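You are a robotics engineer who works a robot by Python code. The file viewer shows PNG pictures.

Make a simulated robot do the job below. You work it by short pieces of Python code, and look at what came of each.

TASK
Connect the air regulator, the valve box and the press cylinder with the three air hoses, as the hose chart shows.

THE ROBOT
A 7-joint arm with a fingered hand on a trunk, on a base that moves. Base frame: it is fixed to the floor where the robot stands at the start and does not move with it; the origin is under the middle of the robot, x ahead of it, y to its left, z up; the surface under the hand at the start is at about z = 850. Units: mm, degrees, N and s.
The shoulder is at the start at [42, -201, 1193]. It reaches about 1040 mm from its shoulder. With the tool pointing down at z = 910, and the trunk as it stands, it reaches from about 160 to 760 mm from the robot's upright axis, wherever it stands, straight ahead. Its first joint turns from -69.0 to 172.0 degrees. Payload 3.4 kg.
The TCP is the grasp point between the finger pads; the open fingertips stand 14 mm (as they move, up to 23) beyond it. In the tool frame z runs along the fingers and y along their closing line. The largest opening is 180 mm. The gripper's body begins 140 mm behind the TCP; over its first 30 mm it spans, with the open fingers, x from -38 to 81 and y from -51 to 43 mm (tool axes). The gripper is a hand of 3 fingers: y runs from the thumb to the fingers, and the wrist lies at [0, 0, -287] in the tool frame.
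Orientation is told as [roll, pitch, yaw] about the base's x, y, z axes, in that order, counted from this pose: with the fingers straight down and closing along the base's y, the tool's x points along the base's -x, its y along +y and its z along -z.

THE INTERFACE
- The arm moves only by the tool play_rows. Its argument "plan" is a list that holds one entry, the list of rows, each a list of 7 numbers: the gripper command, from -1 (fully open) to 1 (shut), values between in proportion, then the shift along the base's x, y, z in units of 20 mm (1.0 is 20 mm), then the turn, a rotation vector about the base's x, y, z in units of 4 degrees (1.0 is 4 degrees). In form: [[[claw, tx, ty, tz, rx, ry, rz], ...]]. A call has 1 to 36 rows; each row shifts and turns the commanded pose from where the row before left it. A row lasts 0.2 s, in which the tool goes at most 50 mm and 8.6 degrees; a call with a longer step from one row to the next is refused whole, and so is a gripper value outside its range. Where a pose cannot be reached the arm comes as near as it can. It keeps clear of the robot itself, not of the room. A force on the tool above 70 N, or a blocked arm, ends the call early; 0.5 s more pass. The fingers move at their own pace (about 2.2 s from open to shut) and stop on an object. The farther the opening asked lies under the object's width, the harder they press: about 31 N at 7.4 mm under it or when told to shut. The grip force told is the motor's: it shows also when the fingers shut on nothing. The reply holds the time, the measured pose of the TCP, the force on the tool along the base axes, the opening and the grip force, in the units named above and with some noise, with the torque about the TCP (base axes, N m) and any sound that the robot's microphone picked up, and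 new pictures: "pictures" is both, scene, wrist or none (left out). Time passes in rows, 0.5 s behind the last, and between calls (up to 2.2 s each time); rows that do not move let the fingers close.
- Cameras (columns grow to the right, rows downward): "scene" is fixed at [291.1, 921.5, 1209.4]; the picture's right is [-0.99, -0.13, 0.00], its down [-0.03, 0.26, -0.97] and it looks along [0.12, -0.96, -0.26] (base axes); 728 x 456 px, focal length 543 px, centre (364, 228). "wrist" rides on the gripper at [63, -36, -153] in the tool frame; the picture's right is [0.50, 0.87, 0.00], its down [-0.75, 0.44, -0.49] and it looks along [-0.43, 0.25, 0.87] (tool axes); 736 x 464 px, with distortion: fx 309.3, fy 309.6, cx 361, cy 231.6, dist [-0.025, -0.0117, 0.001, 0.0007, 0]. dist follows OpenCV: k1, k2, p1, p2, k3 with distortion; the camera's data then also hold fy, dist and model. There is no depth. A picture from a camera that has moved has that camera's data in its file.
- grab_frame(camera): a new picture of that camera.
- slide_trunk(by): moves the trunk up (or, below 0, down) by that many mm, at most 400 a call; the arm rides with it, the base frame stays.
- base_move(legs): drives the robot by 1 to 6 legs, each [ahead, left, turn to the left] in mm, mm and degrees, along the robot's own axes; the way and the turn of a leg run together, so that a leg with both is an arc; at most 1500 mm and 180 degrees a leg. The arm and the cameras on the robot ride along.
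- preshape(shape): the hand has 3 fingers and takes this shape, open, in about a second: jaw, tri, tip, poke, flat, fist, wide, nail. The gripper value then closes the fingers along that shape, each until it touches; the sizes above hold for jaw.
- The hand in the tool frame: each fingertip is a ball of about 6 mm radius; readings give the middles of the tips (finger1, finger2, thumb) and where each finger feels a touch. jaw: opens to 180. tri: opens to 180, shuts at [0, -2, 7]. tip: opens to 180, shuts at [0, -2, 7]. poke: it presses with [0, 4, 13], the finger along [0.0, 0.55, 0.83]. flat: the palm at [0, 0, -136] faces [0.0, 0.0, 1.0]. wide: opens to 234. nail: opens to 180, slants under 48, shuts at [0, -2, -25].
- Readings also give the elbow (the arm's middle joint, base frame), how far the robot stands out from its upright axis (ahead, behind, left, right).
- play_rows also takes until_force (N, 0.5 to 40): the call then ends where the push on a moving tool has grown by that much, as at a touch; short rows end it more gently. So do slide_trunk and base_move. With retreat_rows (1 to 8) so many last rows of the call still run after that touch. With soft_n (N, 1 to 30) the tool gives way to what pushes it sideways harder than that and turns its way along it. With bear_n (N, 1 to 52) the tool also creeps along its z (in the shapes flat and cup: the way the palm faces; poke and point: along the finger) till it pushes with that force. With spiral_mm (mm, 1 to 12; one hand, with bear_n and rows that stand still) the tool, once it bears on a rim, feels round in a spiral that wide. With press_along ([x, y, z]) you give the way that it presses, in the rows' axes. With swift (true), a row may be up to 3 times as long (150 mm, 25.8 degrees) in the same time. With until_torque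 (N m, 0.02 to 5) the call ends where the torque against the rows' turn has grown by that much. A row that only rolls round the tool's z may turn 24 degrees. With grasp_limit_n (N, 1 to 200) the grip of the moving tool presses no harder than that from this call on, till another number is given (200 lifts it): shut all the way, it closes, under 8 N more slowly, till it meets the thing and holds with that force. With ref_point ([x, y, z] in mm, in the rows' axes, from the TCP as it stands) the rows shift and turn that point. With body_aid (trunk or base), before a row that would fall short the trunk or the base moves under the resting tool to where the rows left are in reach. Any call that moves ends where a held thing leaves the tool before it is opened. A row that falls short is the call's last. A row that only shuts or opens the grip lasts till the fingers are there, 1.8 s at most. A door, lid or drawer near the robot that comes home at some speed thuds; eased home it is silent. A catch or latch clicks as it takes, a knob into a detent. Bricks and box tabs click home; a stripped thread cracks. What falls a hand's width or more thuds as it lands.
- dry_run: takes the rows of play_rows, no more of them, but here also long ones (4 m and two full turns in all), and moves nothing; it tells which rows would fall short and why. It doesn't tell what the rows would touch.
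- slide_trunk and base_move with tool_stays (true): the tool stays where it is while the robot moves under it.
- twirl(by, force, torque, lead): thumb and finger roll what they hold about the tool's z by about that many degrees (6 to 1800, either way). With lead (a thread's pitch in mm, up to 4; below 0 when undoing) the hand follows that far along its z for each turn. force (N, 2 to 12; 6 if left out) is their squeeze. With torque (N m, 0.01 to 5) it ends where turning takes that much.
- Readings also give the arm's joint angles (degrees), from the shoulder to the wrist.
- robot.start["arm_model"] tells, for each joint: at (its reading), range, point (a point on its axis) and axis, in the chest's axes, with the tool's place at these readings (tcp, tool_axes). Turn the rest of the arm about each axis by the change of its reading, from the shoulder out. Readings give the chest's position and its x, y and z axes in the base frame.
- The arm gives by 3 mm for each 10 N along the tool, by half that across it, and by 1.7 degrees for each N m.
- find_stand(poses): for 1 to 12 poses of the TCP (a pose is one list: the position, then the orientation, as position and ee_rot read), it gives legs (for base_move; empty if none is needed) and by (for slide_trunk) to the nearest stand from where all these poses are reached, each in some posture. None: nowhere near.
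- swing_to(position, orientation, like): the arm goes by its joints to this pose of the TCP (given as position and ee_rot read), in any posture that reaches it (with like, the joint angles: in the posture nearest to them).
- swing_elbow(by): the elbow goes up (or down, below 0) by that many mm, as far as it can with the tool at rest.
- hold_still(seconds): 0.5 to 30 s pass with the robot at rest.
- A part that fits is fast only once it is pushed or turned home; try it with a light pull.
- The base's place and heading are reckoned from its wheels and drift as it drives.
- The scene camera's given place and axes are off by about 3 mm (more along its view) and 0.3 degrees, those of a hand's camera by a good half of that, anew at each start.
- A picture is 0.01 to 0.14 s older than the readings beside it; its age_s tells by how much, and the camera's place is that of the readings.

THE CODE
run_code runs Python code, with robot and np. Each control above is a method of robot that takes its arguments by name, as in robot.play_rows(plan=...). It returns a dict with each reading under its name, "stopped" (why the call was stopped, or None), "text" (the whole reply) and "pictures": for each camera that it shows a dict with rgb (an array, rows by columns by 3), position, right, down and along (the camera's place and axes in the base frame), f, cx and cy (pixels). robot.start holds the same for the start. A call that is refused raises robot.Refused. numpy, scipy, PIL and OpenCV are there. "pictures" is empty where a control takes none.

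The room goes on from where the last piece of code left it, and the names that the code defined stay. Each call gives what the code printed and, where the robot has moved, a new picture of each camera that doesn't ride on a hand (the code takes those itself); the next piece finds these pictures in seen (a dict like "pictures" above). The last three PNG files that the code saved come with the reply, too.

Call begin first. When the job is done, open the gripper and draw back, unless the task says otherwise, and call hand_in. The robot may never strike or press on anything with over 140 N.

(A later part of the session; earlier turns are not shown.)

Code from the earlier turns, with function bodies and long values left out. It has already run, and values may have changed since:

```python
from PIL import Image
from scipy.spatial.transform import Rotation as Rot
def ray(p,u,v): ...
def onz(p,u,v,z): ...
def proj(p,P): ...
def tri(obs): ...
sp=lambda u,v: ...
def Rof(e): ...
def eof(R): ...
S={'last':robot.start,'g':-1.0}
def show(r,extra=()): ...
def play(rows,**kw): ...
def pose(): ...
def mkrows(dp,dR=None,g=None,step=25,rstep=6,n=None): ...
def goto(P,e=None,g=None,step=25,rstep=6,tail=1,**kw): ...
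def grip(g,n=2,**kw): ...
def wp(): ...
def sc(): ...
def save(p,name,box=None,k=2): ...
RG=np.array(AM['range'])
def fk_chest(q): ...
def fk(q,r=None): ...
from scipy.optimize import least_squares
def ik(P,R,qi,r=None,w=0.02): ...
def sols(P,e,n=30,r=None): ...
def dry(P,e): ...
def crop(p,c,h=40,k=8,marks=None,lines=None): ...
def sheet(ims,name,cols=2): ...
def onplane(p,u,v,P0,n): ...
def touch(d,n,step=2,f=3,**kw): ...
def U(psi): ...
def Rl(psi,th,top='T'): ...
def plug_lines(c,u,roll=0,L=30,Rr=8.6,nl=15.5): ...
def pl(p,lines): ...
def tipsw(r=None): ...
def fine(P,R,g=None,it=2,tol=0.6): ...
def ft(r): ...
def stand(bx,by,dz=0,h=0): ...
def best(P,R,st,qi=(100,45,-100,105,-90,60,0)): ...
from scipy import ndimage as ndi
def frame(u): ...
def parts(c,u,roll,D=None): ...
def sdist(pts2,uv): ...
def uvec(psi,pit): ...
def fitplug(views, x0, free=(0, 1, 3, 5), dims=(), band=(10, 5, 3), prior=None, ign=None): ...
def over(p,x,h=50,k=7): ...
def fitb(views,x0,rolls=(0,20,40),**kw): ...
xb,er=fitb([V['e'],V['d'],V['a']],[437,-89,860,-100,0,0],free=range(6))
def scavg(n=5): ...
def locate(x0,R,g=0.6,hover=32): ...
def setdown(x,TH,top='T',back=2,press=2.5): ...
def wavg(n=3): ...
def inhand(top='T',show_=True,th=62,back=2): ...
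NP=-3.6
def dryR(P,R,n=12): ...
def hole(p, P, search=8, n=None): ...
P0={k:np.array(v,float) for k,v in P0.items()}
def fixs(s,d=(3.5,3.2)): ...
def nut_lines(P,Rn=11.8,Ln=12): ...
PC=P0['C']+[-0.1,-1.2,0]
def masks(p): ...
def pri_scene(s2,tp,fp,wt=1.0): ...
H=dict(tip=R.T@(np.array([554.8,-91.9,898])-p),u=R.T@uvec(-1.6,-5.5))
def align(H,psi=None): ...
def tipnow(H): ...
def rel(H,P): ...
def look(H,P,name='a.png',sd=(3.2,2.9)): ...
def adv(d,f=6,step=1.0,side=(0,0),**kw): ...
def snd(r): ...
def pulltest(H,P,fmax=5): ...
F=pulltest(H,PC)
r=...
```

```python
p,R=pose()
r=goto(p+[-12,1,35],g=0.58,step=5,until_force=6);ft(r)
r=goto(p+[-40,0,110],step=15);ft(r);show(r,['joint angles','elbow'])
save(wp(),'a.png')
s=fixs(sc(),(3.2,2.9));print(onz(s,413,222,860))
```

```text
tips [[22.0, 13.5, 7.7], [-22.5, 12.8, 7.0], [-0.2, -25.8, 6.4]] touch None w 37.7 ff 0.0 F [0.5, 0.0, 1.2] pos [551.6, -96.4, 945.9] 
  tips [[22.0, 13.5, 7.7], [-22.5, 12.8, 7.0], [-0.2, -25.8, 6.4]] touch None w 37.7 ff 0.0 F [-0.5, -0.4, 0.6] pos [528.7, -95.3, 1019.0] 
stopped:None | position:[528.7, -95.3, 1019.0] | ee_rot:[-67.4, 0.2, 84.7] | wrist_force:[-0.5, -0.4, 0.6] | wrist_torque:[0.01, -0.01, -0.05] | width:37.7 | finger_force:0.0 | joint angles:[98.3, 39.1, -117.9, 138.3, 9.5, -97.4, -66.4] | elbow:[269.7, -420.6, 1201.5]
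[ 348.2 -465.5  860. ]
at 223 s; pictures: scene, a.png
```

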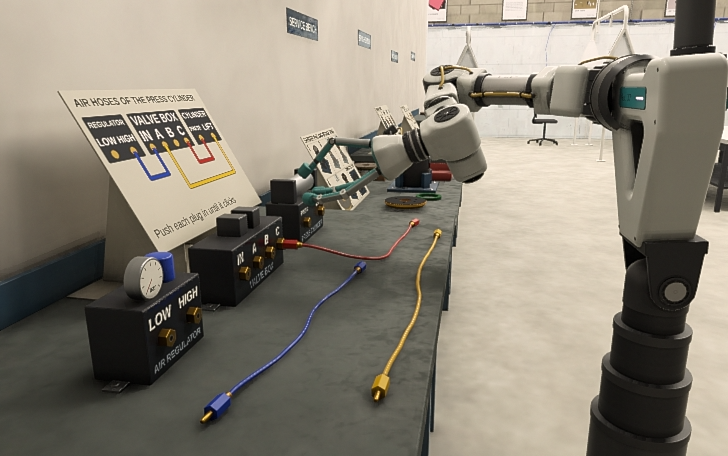

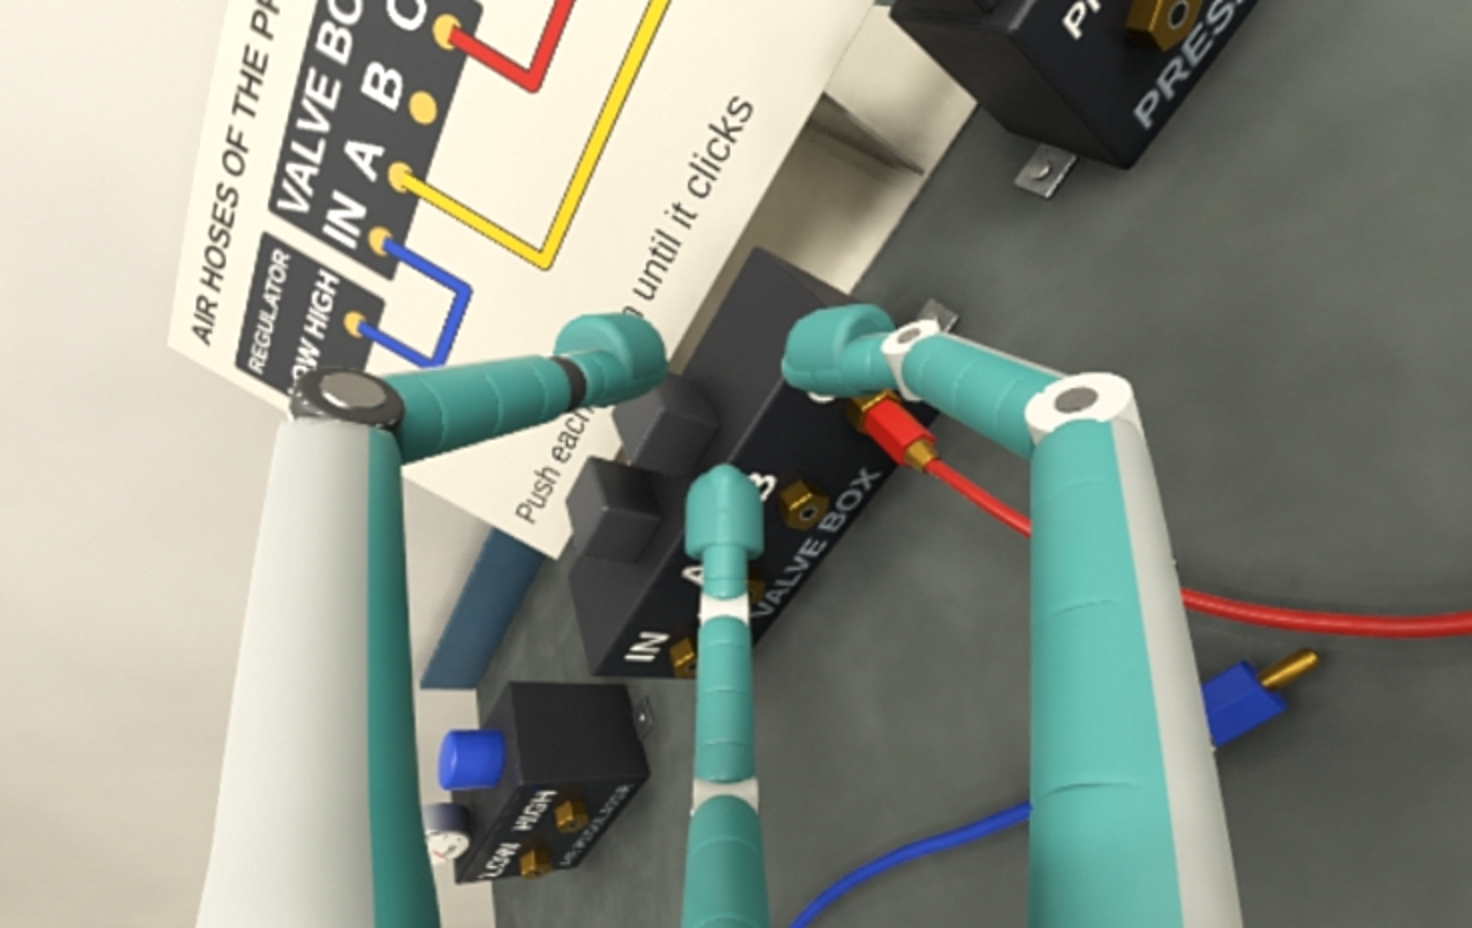

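```python
def margin(P,R,st,j7s=(-120,0,120)):
    mid=RG.mean(1);hw=(RG[:,1]-RG[:,0])/2
    def f(q):
        p,Rr,pts=fk(q,st);return np.r_[p-P,Rot.from_matrix(Rr@R.T).as_rotvec(degrees=True)*3,0.5*((q-mid)/hw)**5,0.02*max(0,1100-pts[3][2])]
    o=[]
    for j7 in j7s:
        s=least_squares(f,np.array([100,40,-115,110,0,-70,j7]),bounds=(RG[:,0],RG[:,1]),max_nfev=80);o.append((s.cost,s.x,np.linalg.norm(s.fun[:6])))
    o=min(o,key=lambda x:x[0]);q=o[1];return q,round(o[2],1),round(np.min(np.minimum(q-RG[:,0],RG[:,1]-q))),fk(q,st)[2][3]
for st in ((-85,350,0),(-85,450,0),(-85,550,0),(-20,500,0),(-85,500,80)):
    print(st)
    for n,P,ps,th in (('b2',[437,-88,868],-101,62),('INpre',[535,88,910],-3.6,67),('IN',[578,85,910],-3.6,67),('b1',[522,413,868],78,62),('HIGH',[592,257,910],-3.6,67)):
        print('  ',n,*margin(np.array(P,float),Rl(ps,th,'T'),stand(*st),(-60,)))
```

```text
(-85, 350, 0)
   b2 [ 105.4   33.6 -138.4  103.8   78.  -108.1   -9.9] 0.0 7 [ 287.2  -46.1 1234.7]
   INpre [ 60.9  69.4 -96.2 129.7 -17.4 -65.3 -77.9] 0.0 14 [  93.2 -199.9 1099.7]
   IN [ 64.8  66.2 -96.5 123.4 -13.7 -61.7 -78.6] 0.0 21 [ 115.6 -190.3 1099.8]
   b1 [  77.3   43.9 -103.6   90.7  -27.3   24.1  -88.3] 0.0 43 [ 240.4  -95.6 1099.6]
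   HIGH [  79.    39.6 -111.5  119.8   -5.   -83.1  -71.2] 0.0 24 [ 258.1  -73.4 1099.5]
(-85, 450, 0)
   b2 [ 101.2   47.2 -133.8  101.3   63.1 -109.   -21.1] 0.0 6 [ 235.5  -17.8 1205.5]
   INpre [ 45.8  81.8 -79.4 124.5 -20.5 -47.5 -75.1] 0.0 19 [  18.1 -127.5 1133. ]
   IN [ 52.3  77.3 -82.1 118.6 -15.9 -45.3 -78.4] 0.0 25 [  45.5 -119.5 1119.5]
   b1 [ 73.5  53.8 -98.3  89.4 -27.   34.7 -93.7] 0.0 49 [ 191.6  -42.9 1099.7]
   HIGH [  73.8   55.1 -105.8  122.1  -10.3  -71.2  -75.5] 0.0 22 [ 183.7  -49.  1099.6]
(-85, 550, 0)
   b2 [  92.6   58.  -123.    93.9   48.6 -106.4  -35.1] 0.0 9 [ 182.8   36.8 1169.9]
   INpre [ 24.8  90.9 -58.7 113.8 -30.8 -30.2 -59.9] 0.0 30 [ -20.3  -36.3 1179.4]
   IN [ 50.5  85.3 -80.3 108.5 -23.4 -28.4 -67.9] 0.0 36 [   6.1  -32.  1153.6]
   b1 [ 69.4  60.9 -92.7  83.9 -25.6  46.6 -99.4] 0.0 54 [ 151.2   28.1 1102. ]
   HIGH [ 61.5  68.3 -91.4 120.4 -13.  -56.3 -80.1] 0.0 24 [ 101.1    3.2 1099.9]
(-20, 500, 0)
   b2 [  99.8   60.8 -132.2  111.1   53.3 -112.   -22.5] 0.0 3 [ 231.4  -25.2 1192.5]
   INpre [ 35.4  95.4 -76.7 126.7 -35.3 -41.2 -57.8] 0.0 17 [  25.4  -87.1 1201.3]
   IN [ 13.1  90.  -49.2 122.  -28.1 -38.9 -65. ] 0.0 22 [  46.1  -85.9 1172.8]
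   b1 [ 66.   65.2 -92.   99.4 -31.3  35.6 -94.4] 0.0 45 [ 188.9  -37.1 1102.5]
   HIGH [  64.5   67.1 -101.1  131.2  -17.7  -69.4  -76.7] 0.0 13 [ 173.7  -43.5 1099.6]
(-85, 500, 80)
   b2 [  84.3   50.2 -123.    89.9   50.8 -104.5  -26.4] 0.0 10 [ 216.6   20.5 1210.3]
   INpre [ 43.5  80.7 -85.  110.  -37.8 -38.9 -56.9] 0.0 34 [  18.2  -75.7 1202.7]
   IN [ 50.3  76.4 -88.2 104.2 -33.8 -36.  -59.4] 0.0 40 [  44.8  -67.7 1189.9]
   b1 [  63.1   53.4  -94.3   80.1  -22.3   40.1 -106.7] 0.0 53 [ 174.2    9.3 1139.6]
   HIGH [ 59.9  58.4 -99.4 112.4 -21.7 -60.7 -71.2] 0.0 32 [ 142.7  -12.3 1140.4]
at 223 s; pictures: none, as the robot has not moved
```

```python
r=robot.base_move(legs=[[0,560,0]]);S['last']=r;show(r,['joint angles','elbow','robot x, y, heading','chest position'])
w=wp();save(w,'a.png')
Rb=Rl(-101.4,62,'T')
dryR([437,-80,950],Rb,n=24);dryR([437,-88,868],Rb,n=24)
```

```text
stopped:None | position:[531.9, 455.3, 1019.3] | ee_rot:[-67.5, 0.6, 84.4] | wrist_force:[0.5, -0.5, -0.2] | wrist_torque:[-0.01, -0.03, -0.02] | width:37.8 | finger_force:0.1 | joint angles:[98.4, 39.6, -118.1, 138.4, 9.3, -97.2, -66.6] | elbow:[269.3, 126.5, 1201.5] | robot x, y, heading:[-82.7, 554.6, -0.4] | chest position:[-58.9, 551.9, 1193.1]
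every row is in reach
every row is in reach
at 226 s; pictures: scene, a.png
```

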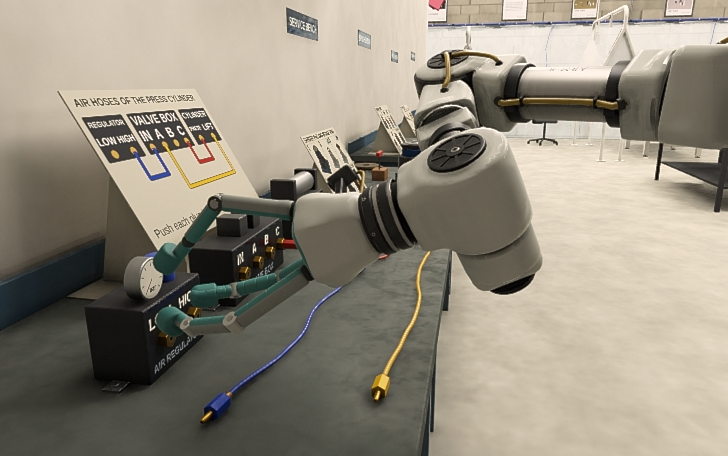

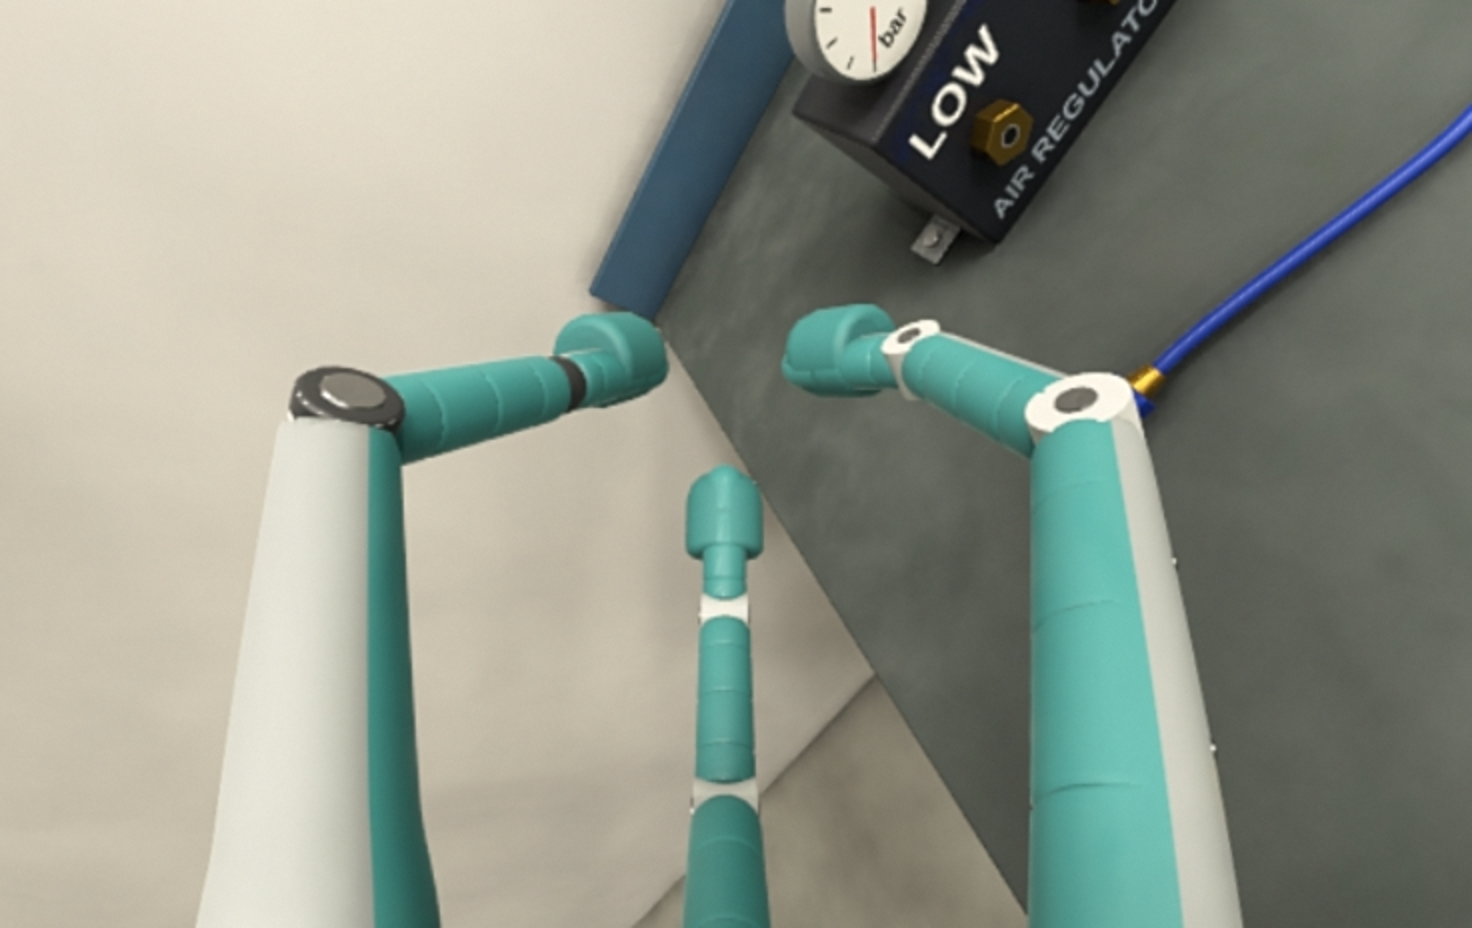

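```python
W={}
Rp=Rl(NP,62,'T')
for k,P,ps in (('a',[535,330,960],NP),('b',[540,250,925],NP),('c',[530,160,950],-15),('d',[525,80,925],-15)):
    r=goto(P,Rl(ps,62,'T'),g=0.3,tail=4,step=20);show(r,['joint angles','elbow']);W[k]=wavg(2)
    if r['stopped']:break
sheet([Image.fromarray(W[k]['rgb']) for k in W],'a.png')
```

```text
stopped:None | position:[534.5, 328.9, 960.0] | ee_rot:[-62.1, -0.1, 86.5] | wrist_force:[0.4, 0.2, 0.6] | wrist_torque:[-0.01, 0.01, -0.01] | width:62.5 | finger_force:0.0 | joint angles:[99.2, 63.0, -125.4, 138.4, 1.0, -73.8, -73.8] | elbow:[157.7, 19.9, 1184.2]
stopped:None | position:[540.2, 251.3, 925.1] | ee_rot:[-62.1, -0.1, 86.5] | wrist_force:[-0.3, 0.0, -0.4] | wrist_torque:[0.01, 0.02, -0.04] | width:62.5 | finger_force:0.1 | joint angles:[90.8, 73.8, -122.6, 131.3, -7.5, -59.3, -75.9] | elbow:[84.7, -10.9, 1170.7]
stopped:None | position:[531.5, 157.3, 949.4] | ee_rot:[-61.5, 0.1, 74.9] | wrist_force:[0.1, -0.7, -0.1] | wrist_torque:[-0.02, 0.01, 0.04] | width:62.5 | finger_force:0.0 | joint angles:[92.3, 81.0, -119.0, 131.9, -0.4, -63.1, -78.5] | elbow:[42.5, -23.0, 1178.1]
stopped:None | position:[523.7, 81.8, 925.7] | ee_rot:[-62.0, -0.1, 74.8] | wrist_force:[0.5, 0.2, -0.3] | wrist_torque:[-0.03, 0.01, 0.01] | width:62.5 | finger_force:0.0 | joint angles:[89.0, 89.1, -118.3, 125.0, -5.9, -49.2, -77.8] | elbow:[-11.8, -32.5, 1176.9]
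at 234 s; pictures: scene, a.png
```

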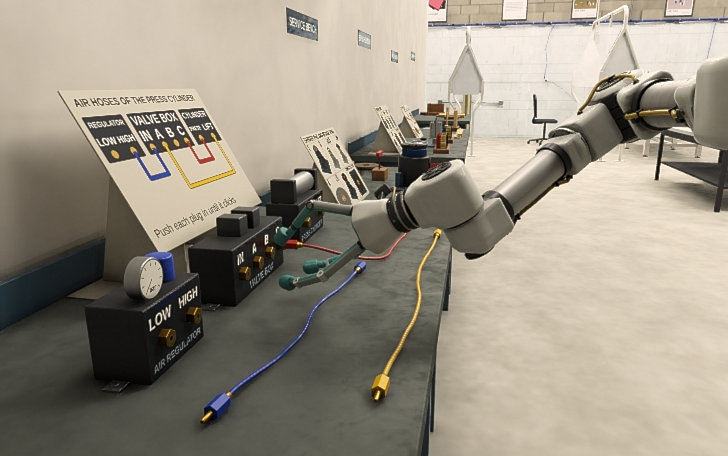

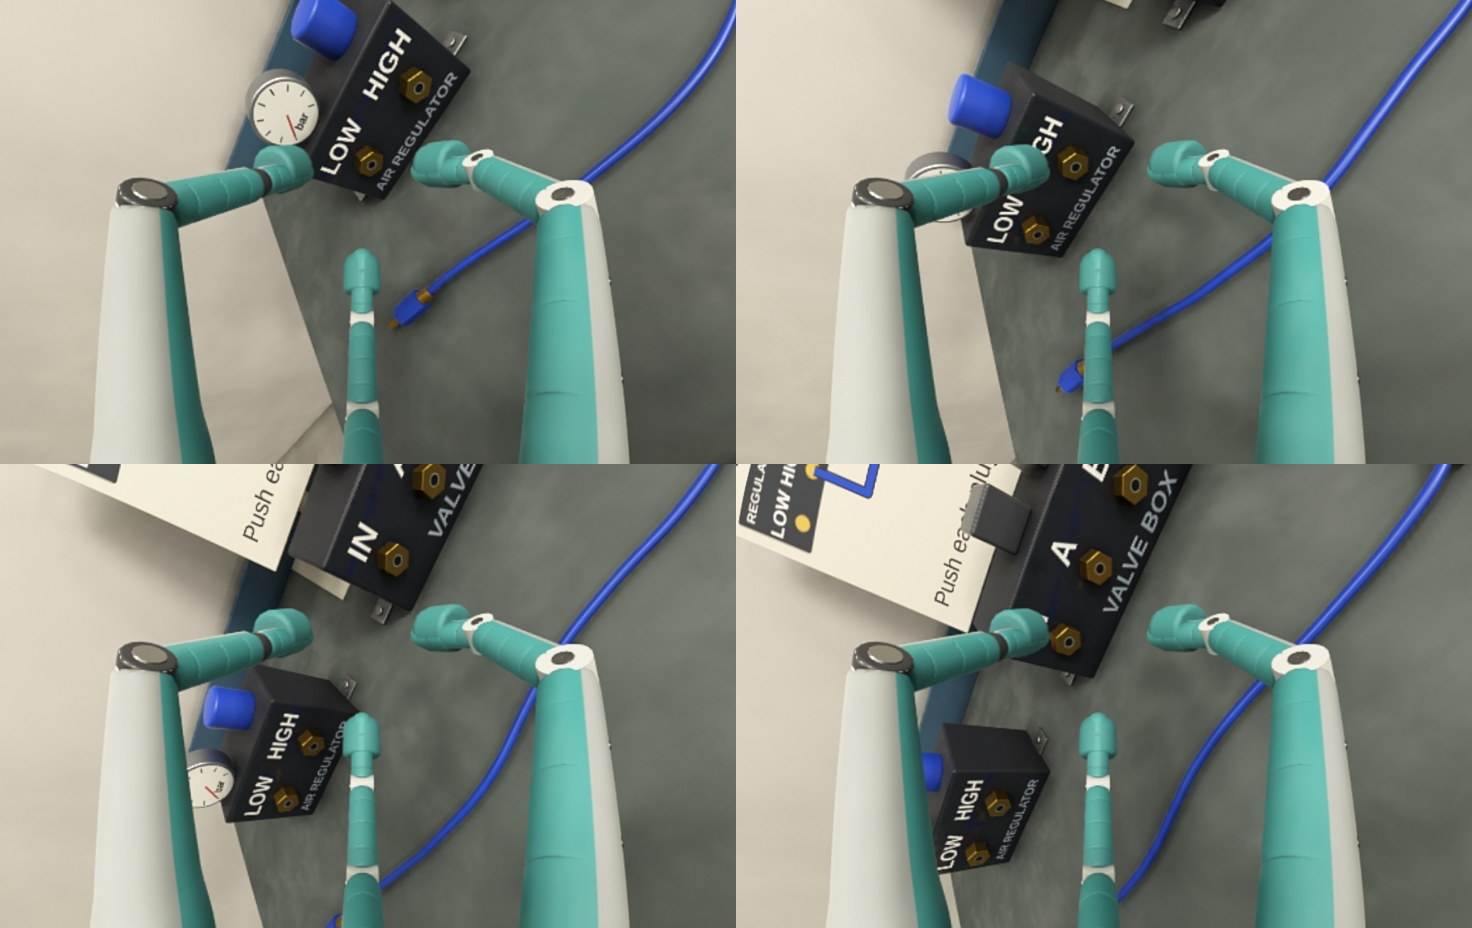

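```python
def port(obs):
    X,_=tri(obs);o=[]
    for p,u,v in obs:
        q=proj(p,X)[0];p2=dict(p);p2['cx']=p['cx']+u-q[0];p2['cy']=p['cy']+v-q[1]
        uv,_=hole(p2,X,3);o.append((p,*uv))
    return tri(o)
P1={}
for n,o in dict(HIGH=[('a',419,88),('b',339,166),('c',313,281),('d',264,343)],LOW=[('a',373,164),('b',302,234),('c',288,338),('d',243,393)],IN=[('c',398,97),('d',333,179)],A=[('c',434,16),('d',363,105)]).items():
    X,res=port([(W[k],u,v) for k,u,v in o]);P1[n]=X;print(n,X,res)
print(P0)
d=P1['LOW']-P1['HIGH'];print(np.degrees(np.arctan2(d[1],d[0]))-90)
p0,_=pose();P=np.array([440,-75,930.])
for t in (0.33,0.66,1):
    r=goto(p0+(P-p0)*t+[0,0,25*np.sin(np.pi*t)],Rl(-15+(-101.4+15)*t,62,'T'),g=0.6,step=15,rstep=5,tail=0 if t<1 else 3);show(r,['joint angles','elbow'])
    if r['stopped']:break
w=wavg();save(w,'a.png');print(proj(w,xb[:3]))
```

```text
HIGH [615.9 255.2 900.4] [0.5 1.3 0.8 0.8]
LOW [620.9 324.9 900.4] [0.5 1.3 0.8 0.8]
IN [605.   81.6 900.6] [0. 0.]
A [599.6  22.4 901.6] [0.1 0.1]
{'IN': array([602.8,  83.7, 900.2]), 'A': array([598.2,  24. , 901.5]), 'B': array([596.1, -35.6, 900.4]), 'C': array([591.4, -95. , 900. ])}
-4.035584761326831
stopped:None | position:[495.4, 29.1, 947.7] | ee_rot:[-62.0, -0.1, 46.5] | wrist_force:[-0.2, 0.5, 0.5] | wrist_torque:[-0.01, 0.0, 0.0] | width:36.5 | finger_force:0.1 | joint angles:[90.9, 80.2, -116.7, 128.0, 7.7, -84.0, -67.7] | elbow:[45.2, -22.8, 1179.0]
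stopped:None | position:[468.6, -21.4, 950.0] | ee_rot:[-62.1, 0.2, 18.0] | wrist_force:[0.5, -0.8, -0.4] | wrist_torque:[0.0, 0.01, 0.0] | width:36.5 | finger_force:0.0 | joint angles:[89.7, 69.6, -110.9, 118.6, 25.6, -107.1, -54.8] | elbow:[114.9, 0.9, 1172.2]
stopped:None | position:[438.9, -74.2, 931.8] | ee_rot:[-62.0, 0.0, -11.5] | wrist_force:[0.2, -0.5, -0.3] | wrist_torque:[-0.04, 0.0, -0.01] | width:36.6 | finger_force:0.2 | joint angles:[91.2, 60.5, -111.5, 98.3, 45.9, -116.0, -40.6] | elbow:[168.3, 29.6, 1174.3]
[[429.4 217.7]]
at 240 s; pictures: scene, a.png
```

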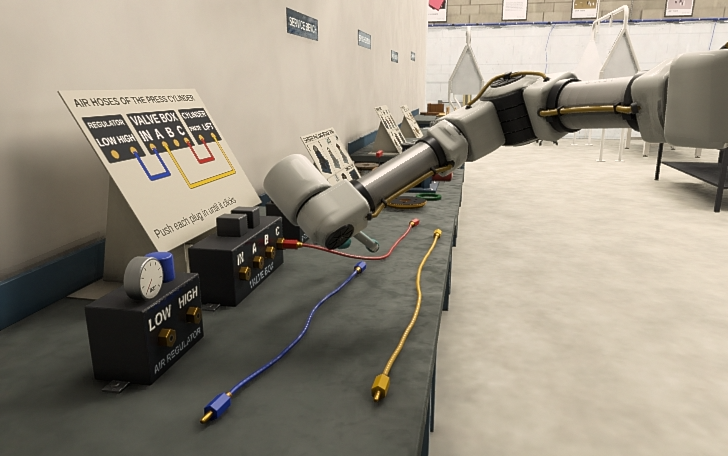

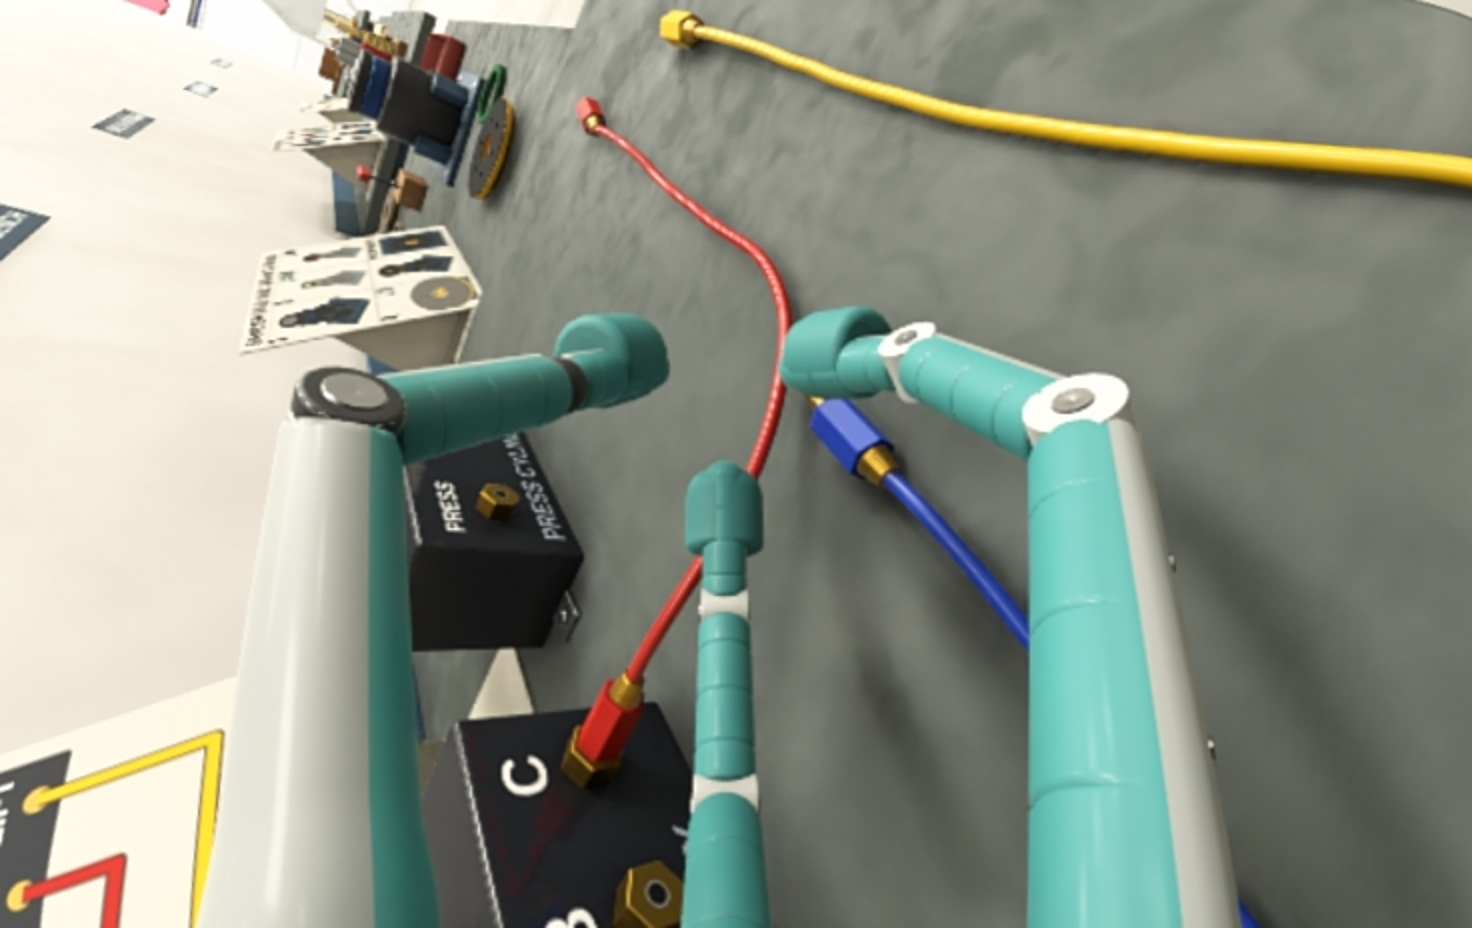

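```python
r=robot.swing_elbow(by=50);S['last']=r;show(r,['joint angles','elbow'])
x,er=fitb([w],[439,-90,860,-101,0,30],rolls=(30,));print(x,er)
x,er,w=locate(x,Rl(x[3],62,'T'),hover=26);print(x,er);show(S['last'],['joint angles','elbow'])
sheet([over(w,x,60,7)],'a.png',1)
```

```text
stopped:None | position:[439.0, -73.7, 931.3] | ee_rot:[-62.1, 0.1, -11.5] | wrist_force:[1.4, 0.5, 0.2] | wrist_torque:[0.03, 0.03, 0.02] | width:36.6 | finger_force:0.0 | joint angles:[105.4, 56.3, -132.3, 99.0, 55.6, -108.9, -34.0] | elbow:[184.5, 44.4, 1229.9]
[ 439.3  -93.4  860.  -101.1    0.    43.3] 0.22
[ 438.7  -92.4  860.  -101.     0.    46.2] 0.213
stopped:None | position:[438.5, -92.5, 893.5] | ee_rot:[-62.4, -0.1, -11.4] | wrist_force:[-0.1, 0.1, -0.4] | wrist_torque:[0.01, 0.02, 0.0] | width:36.6 | finger_force:0.1 | joint angles:[102.7, 56.6, -133.0, 96.4, 53.5, -105.5, -33.6] | elbow:[186.0, 40.1, 1207.1]
at 243 s; pictures: scene, a.png
```

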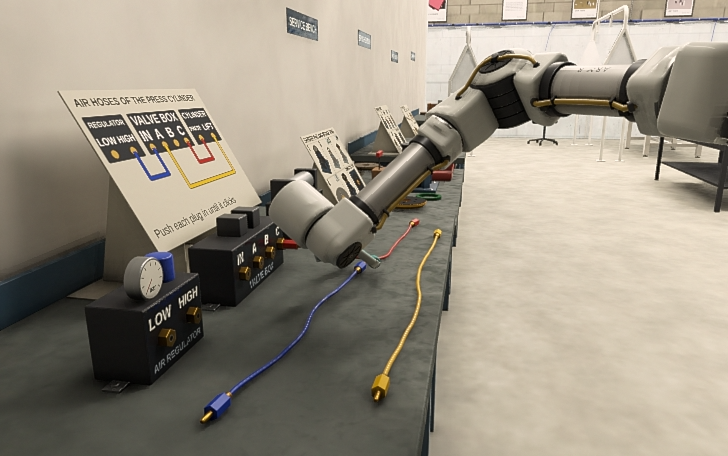

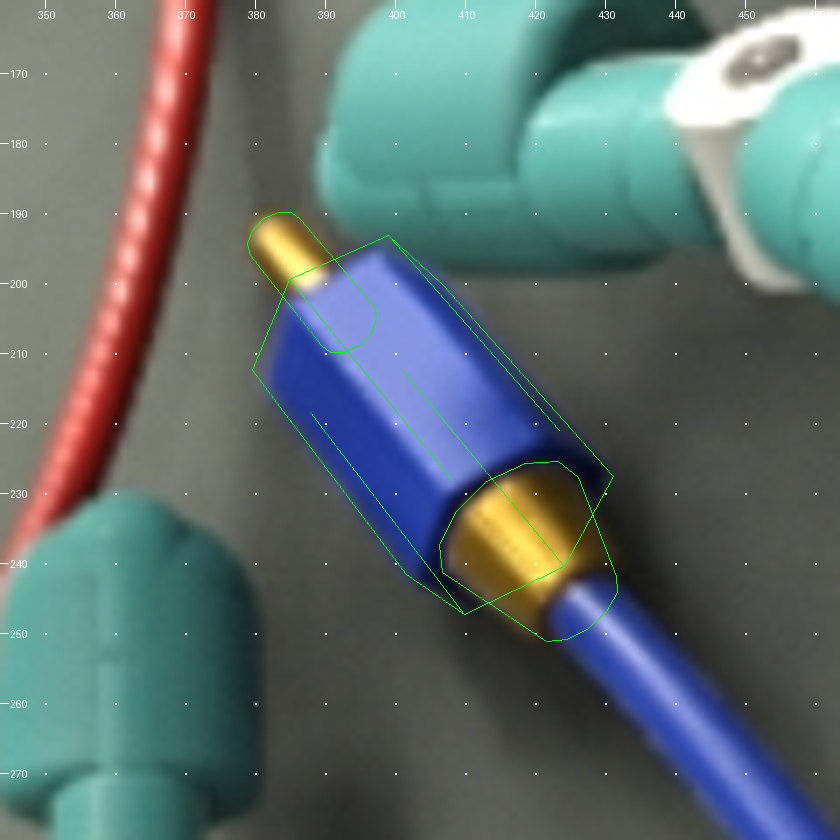

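```python
def pick(x,back=2):
    r=setdown(x,62,back=back);print(tipsw())
    ims=[crop(wp(),(362,200),50,6)]
    r=grip(1,4,grasp_limit_n=20);ft(r);print(tipsw())
    ims.append(crop(wp(),(362,200),50,6))
    r=play([[1,0,0,2/20,0,0,0]]*3+[[1,0,0,0,0,0,0]]);ft(r)
    r=robot.hold_still(seconds=3);S['last']=r;ft(r)
    ims.append(crop(wp(),(362,200),50,6))
    sheet(ims,'a.png',3);return r
r=pick(x)
```

```text
tips [[19.0, 11.3, 8.1], [-19.2, 10.9, 6.8], [0.1, -23.4, 7.3]] touch [[25.8, 19.0, 7.0], [-26.8, 18.3, 7.6], None] w 32.0 ff 0.0 F [0.1, -0.3, 2.1] pos [438.2, -86.2, 869.9] stopped in row 11: the force on the tool changed by as much as was asked; the commanded pose now lies on the row's line, as far along as the tool got
  tips [[16.4, 7.8, 7.2], [-16.2, 8.7, 7.2], [0.0, -19.8, 8.2]] touch [[23.4, 17.2, 6.5], [-22.5, 17.0, 7.1], None] w 25.2 ff 0.1 F [-1.1, -0.6, 3.9] pos [437.6, -88.9, 867.9] 
[[ 421.   -88.3  857.6]
 [ 453.1  -94.4  856.9]
 [ 434.3 -105.1  881.6]]
  tips [[3.3, 2.5, 4.9], [-7.1, -7.7, 5.3], [0.2, -3.0, 4.4]] touch None w 6.7 ff 19.5 F [-1.5, 0.5, 4.8] pos [439.1, -88.0, 871.2] stopped in row 4: the held thing left the tool; the commanded pose is now the measured one
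[[435.3 -90.5 866.7]
 [444.4 -97.5 875.6]
 [437.8 -93.1 871.8]]
  tips [[-14.4, 2.0, 1.2], [-0.7, -12.0, 4.2], [0.0, 5.5, 4.2]] touch None w 0.2 ff 20.3 F [0.3, -0.4, 0.4] pos [439.0, -87.4, 876.1] 
  tips [[-15.5, 2.9, 1.0], [-0.7, -12.0, 4.2], [-0.2, 4.5, 4.2]] touch None w 0.2 ff 20.2 F [0.6, -0.2, 0.6] pos [438.9, -87.4, 876.1]
at 257 s; pictures: scene, a.png
```

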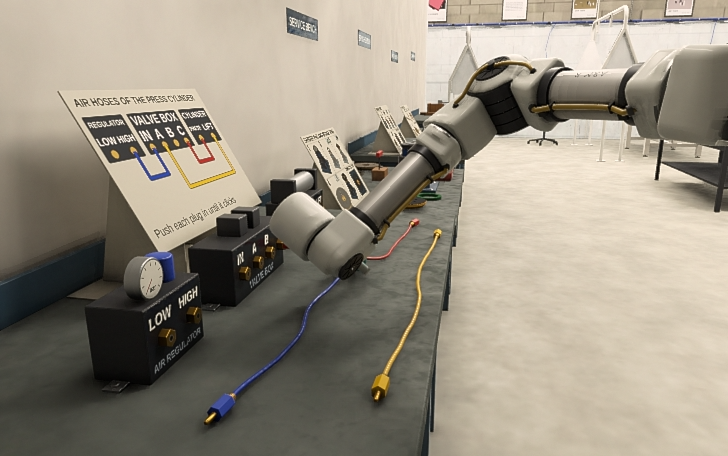

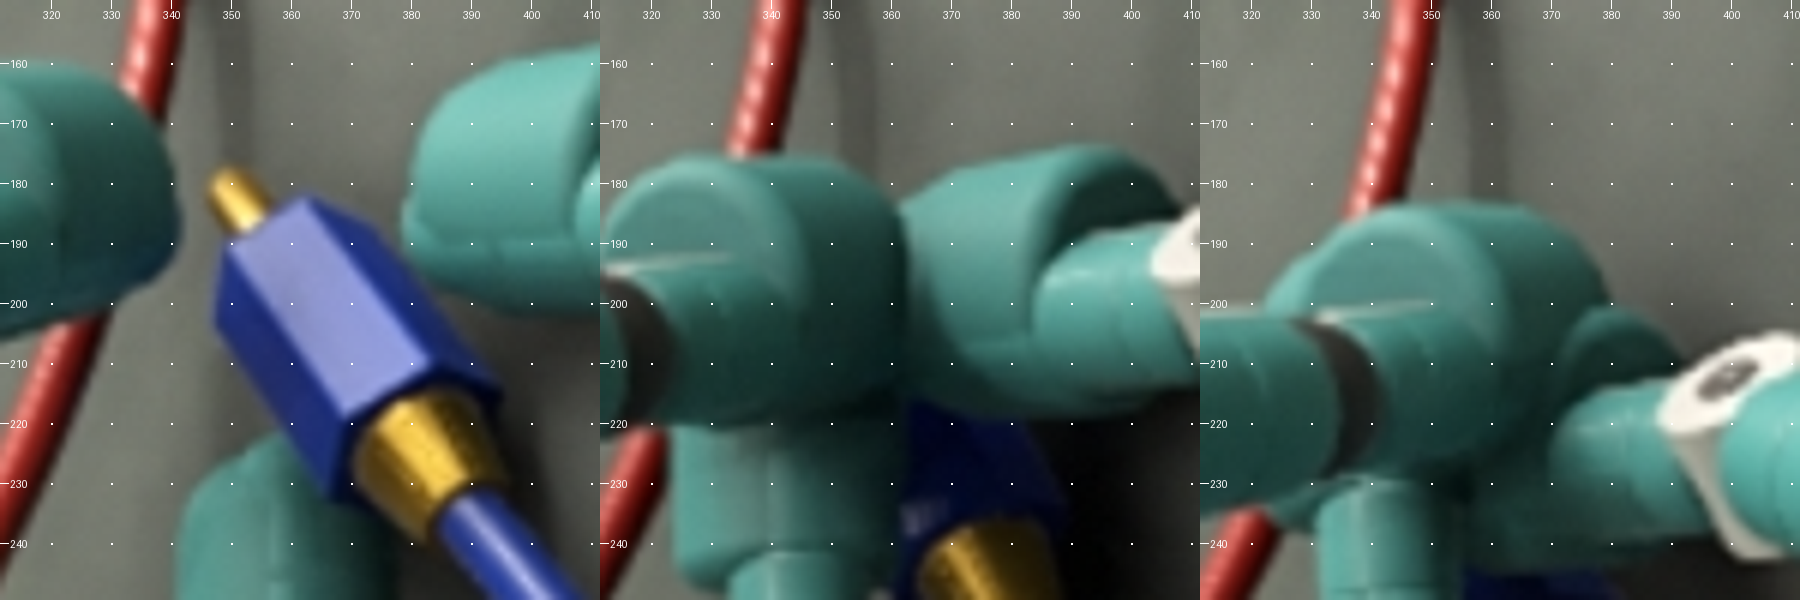

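```python
p,R=pose()
r=goto(p+[0,0,8],g=0.6,tail=3);ft(r)
r=goto(p+[0,0,20],tail=3);ft(r)
w=wavg();x2,er=fitb([w],x+[2,8,0,0,0,0],rolls=(0,15,30,45),band=(16,10,5,3));print(x2,er)
sheet([over(w,x2,60,6),crop(w,proj(w,x2[:3])[0],60,6)],'a.png',2)
```

```text
tips [[21.4, 11.7, 7.2], [-20.4, 9.2, 5.8], [-0.1, -24.6, 7.3]] touch [None, [-26.7, 17.2, 7.2], None] w 35.3 ff 0.0 F [-0.7, -0.6, 4.9] pos [438.6, -89.2, 886.0] 
  tips [[21.4, 11.7, 7.2], [-23.3, 15.4, 8.2], [-0.1, -24.6, 7.3]] touch None w 36.9 ff 0.1 F [-0.9, 0.0, 0.5] pos [439.3, -85.3, 891.9] 
numpy/_core/fromnumeric.py:3860: RuntimeWarning: Mean of empty slice.
  return _methods._mean(a, axis=axis, dtype=dtype,
numpy/_core/_methods.py:144: RuntimeWarning: invalid value encountered in scalar divide
  ret = ret.dtype.type(ret / rcount)
[454.  -36.7 860.  -87.3   0.   53. ] 0.618
at 262 s; pictures: scene, a.png
```

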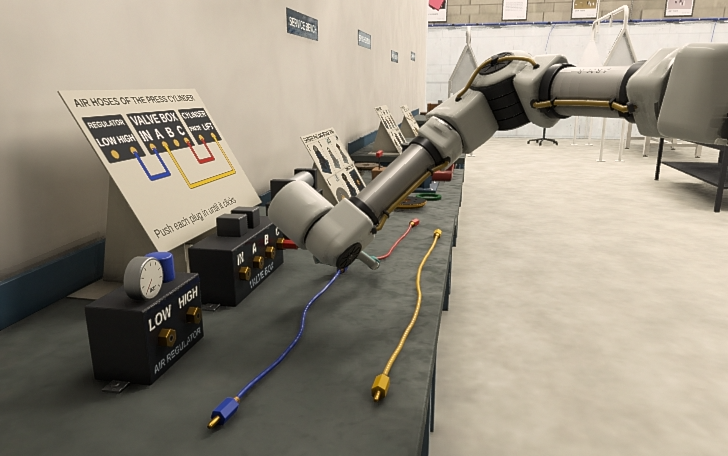

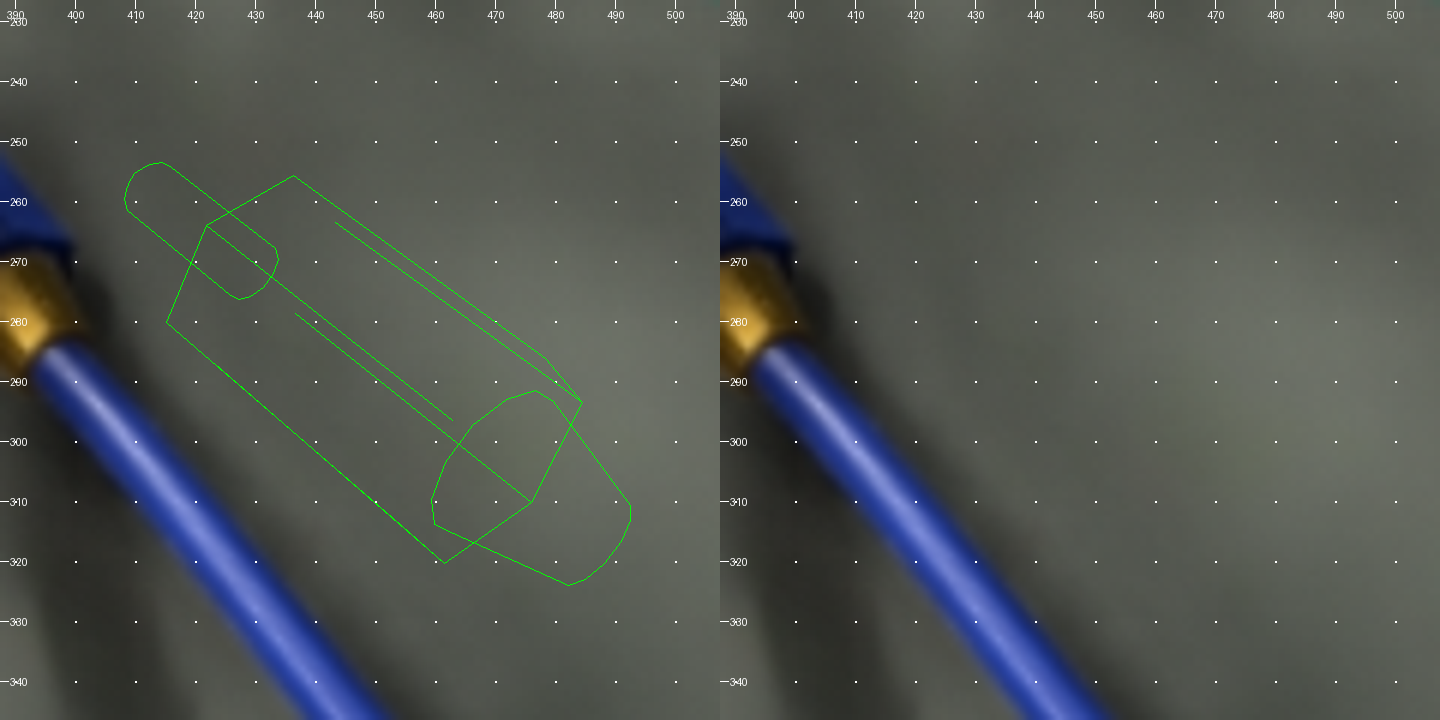

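```python
p,R=pose();r=goto(p+[0,20,20],tail=3);ft(r)
w=wavg();save(w,'b.png')
def findplug(w,col,near,psi,rad=60):
    a=w['rgb'].astype(float);R_,G_,B_=a[...,0],a[...,1],a[...,2]
    m={'b':(B_>G_*1.3+4)&(B_>R_*1.3),'r':(R_>G_*2+4)&(R_>B_*2),'y':(R_>B_*2+10)&(G_>B_*1.7)&(G_>R_*0.68)}[col]
    dt=ndi.distance_transform_edt(ndi.binary_closing(m));c=proj(w,near)[0]
    vv,uu=np.mgrid[:m.shape[0],:m.shape[1]];dt[(uu-c[0])**2+(vv-c[1])**2>rad**2]=0
    k=dt>dt.max()*0.8;P=onz(w,uu[k].mean(),vv[k].mean(),860)
    return np.r_[P[:2],860,psi,0,30]
x2,er=fitb([w],findplug(w,'b',[445,-75,860],-101),rolls=(0,15,30,45));print(x2,er)
sheet([over(w,x2,50,7),crop(w,proj(w,x2[:3])[0],50,7)],'a.png',2)
```

```text
tips [[21.4, 11.7, 7.2], [-21.5, 12.5, 6.8], [-0.1, -24.6, 7.3]] touch None w 36.0 ff 0.0 F [-0.1, 0.1, -0.3] pos [438.0, -66.4, 913.5] 
[473.3 -92.6 860.  -93.5   0.   30.8] 0.24
at 264 s; pictures: scene, b.png, a.png
```

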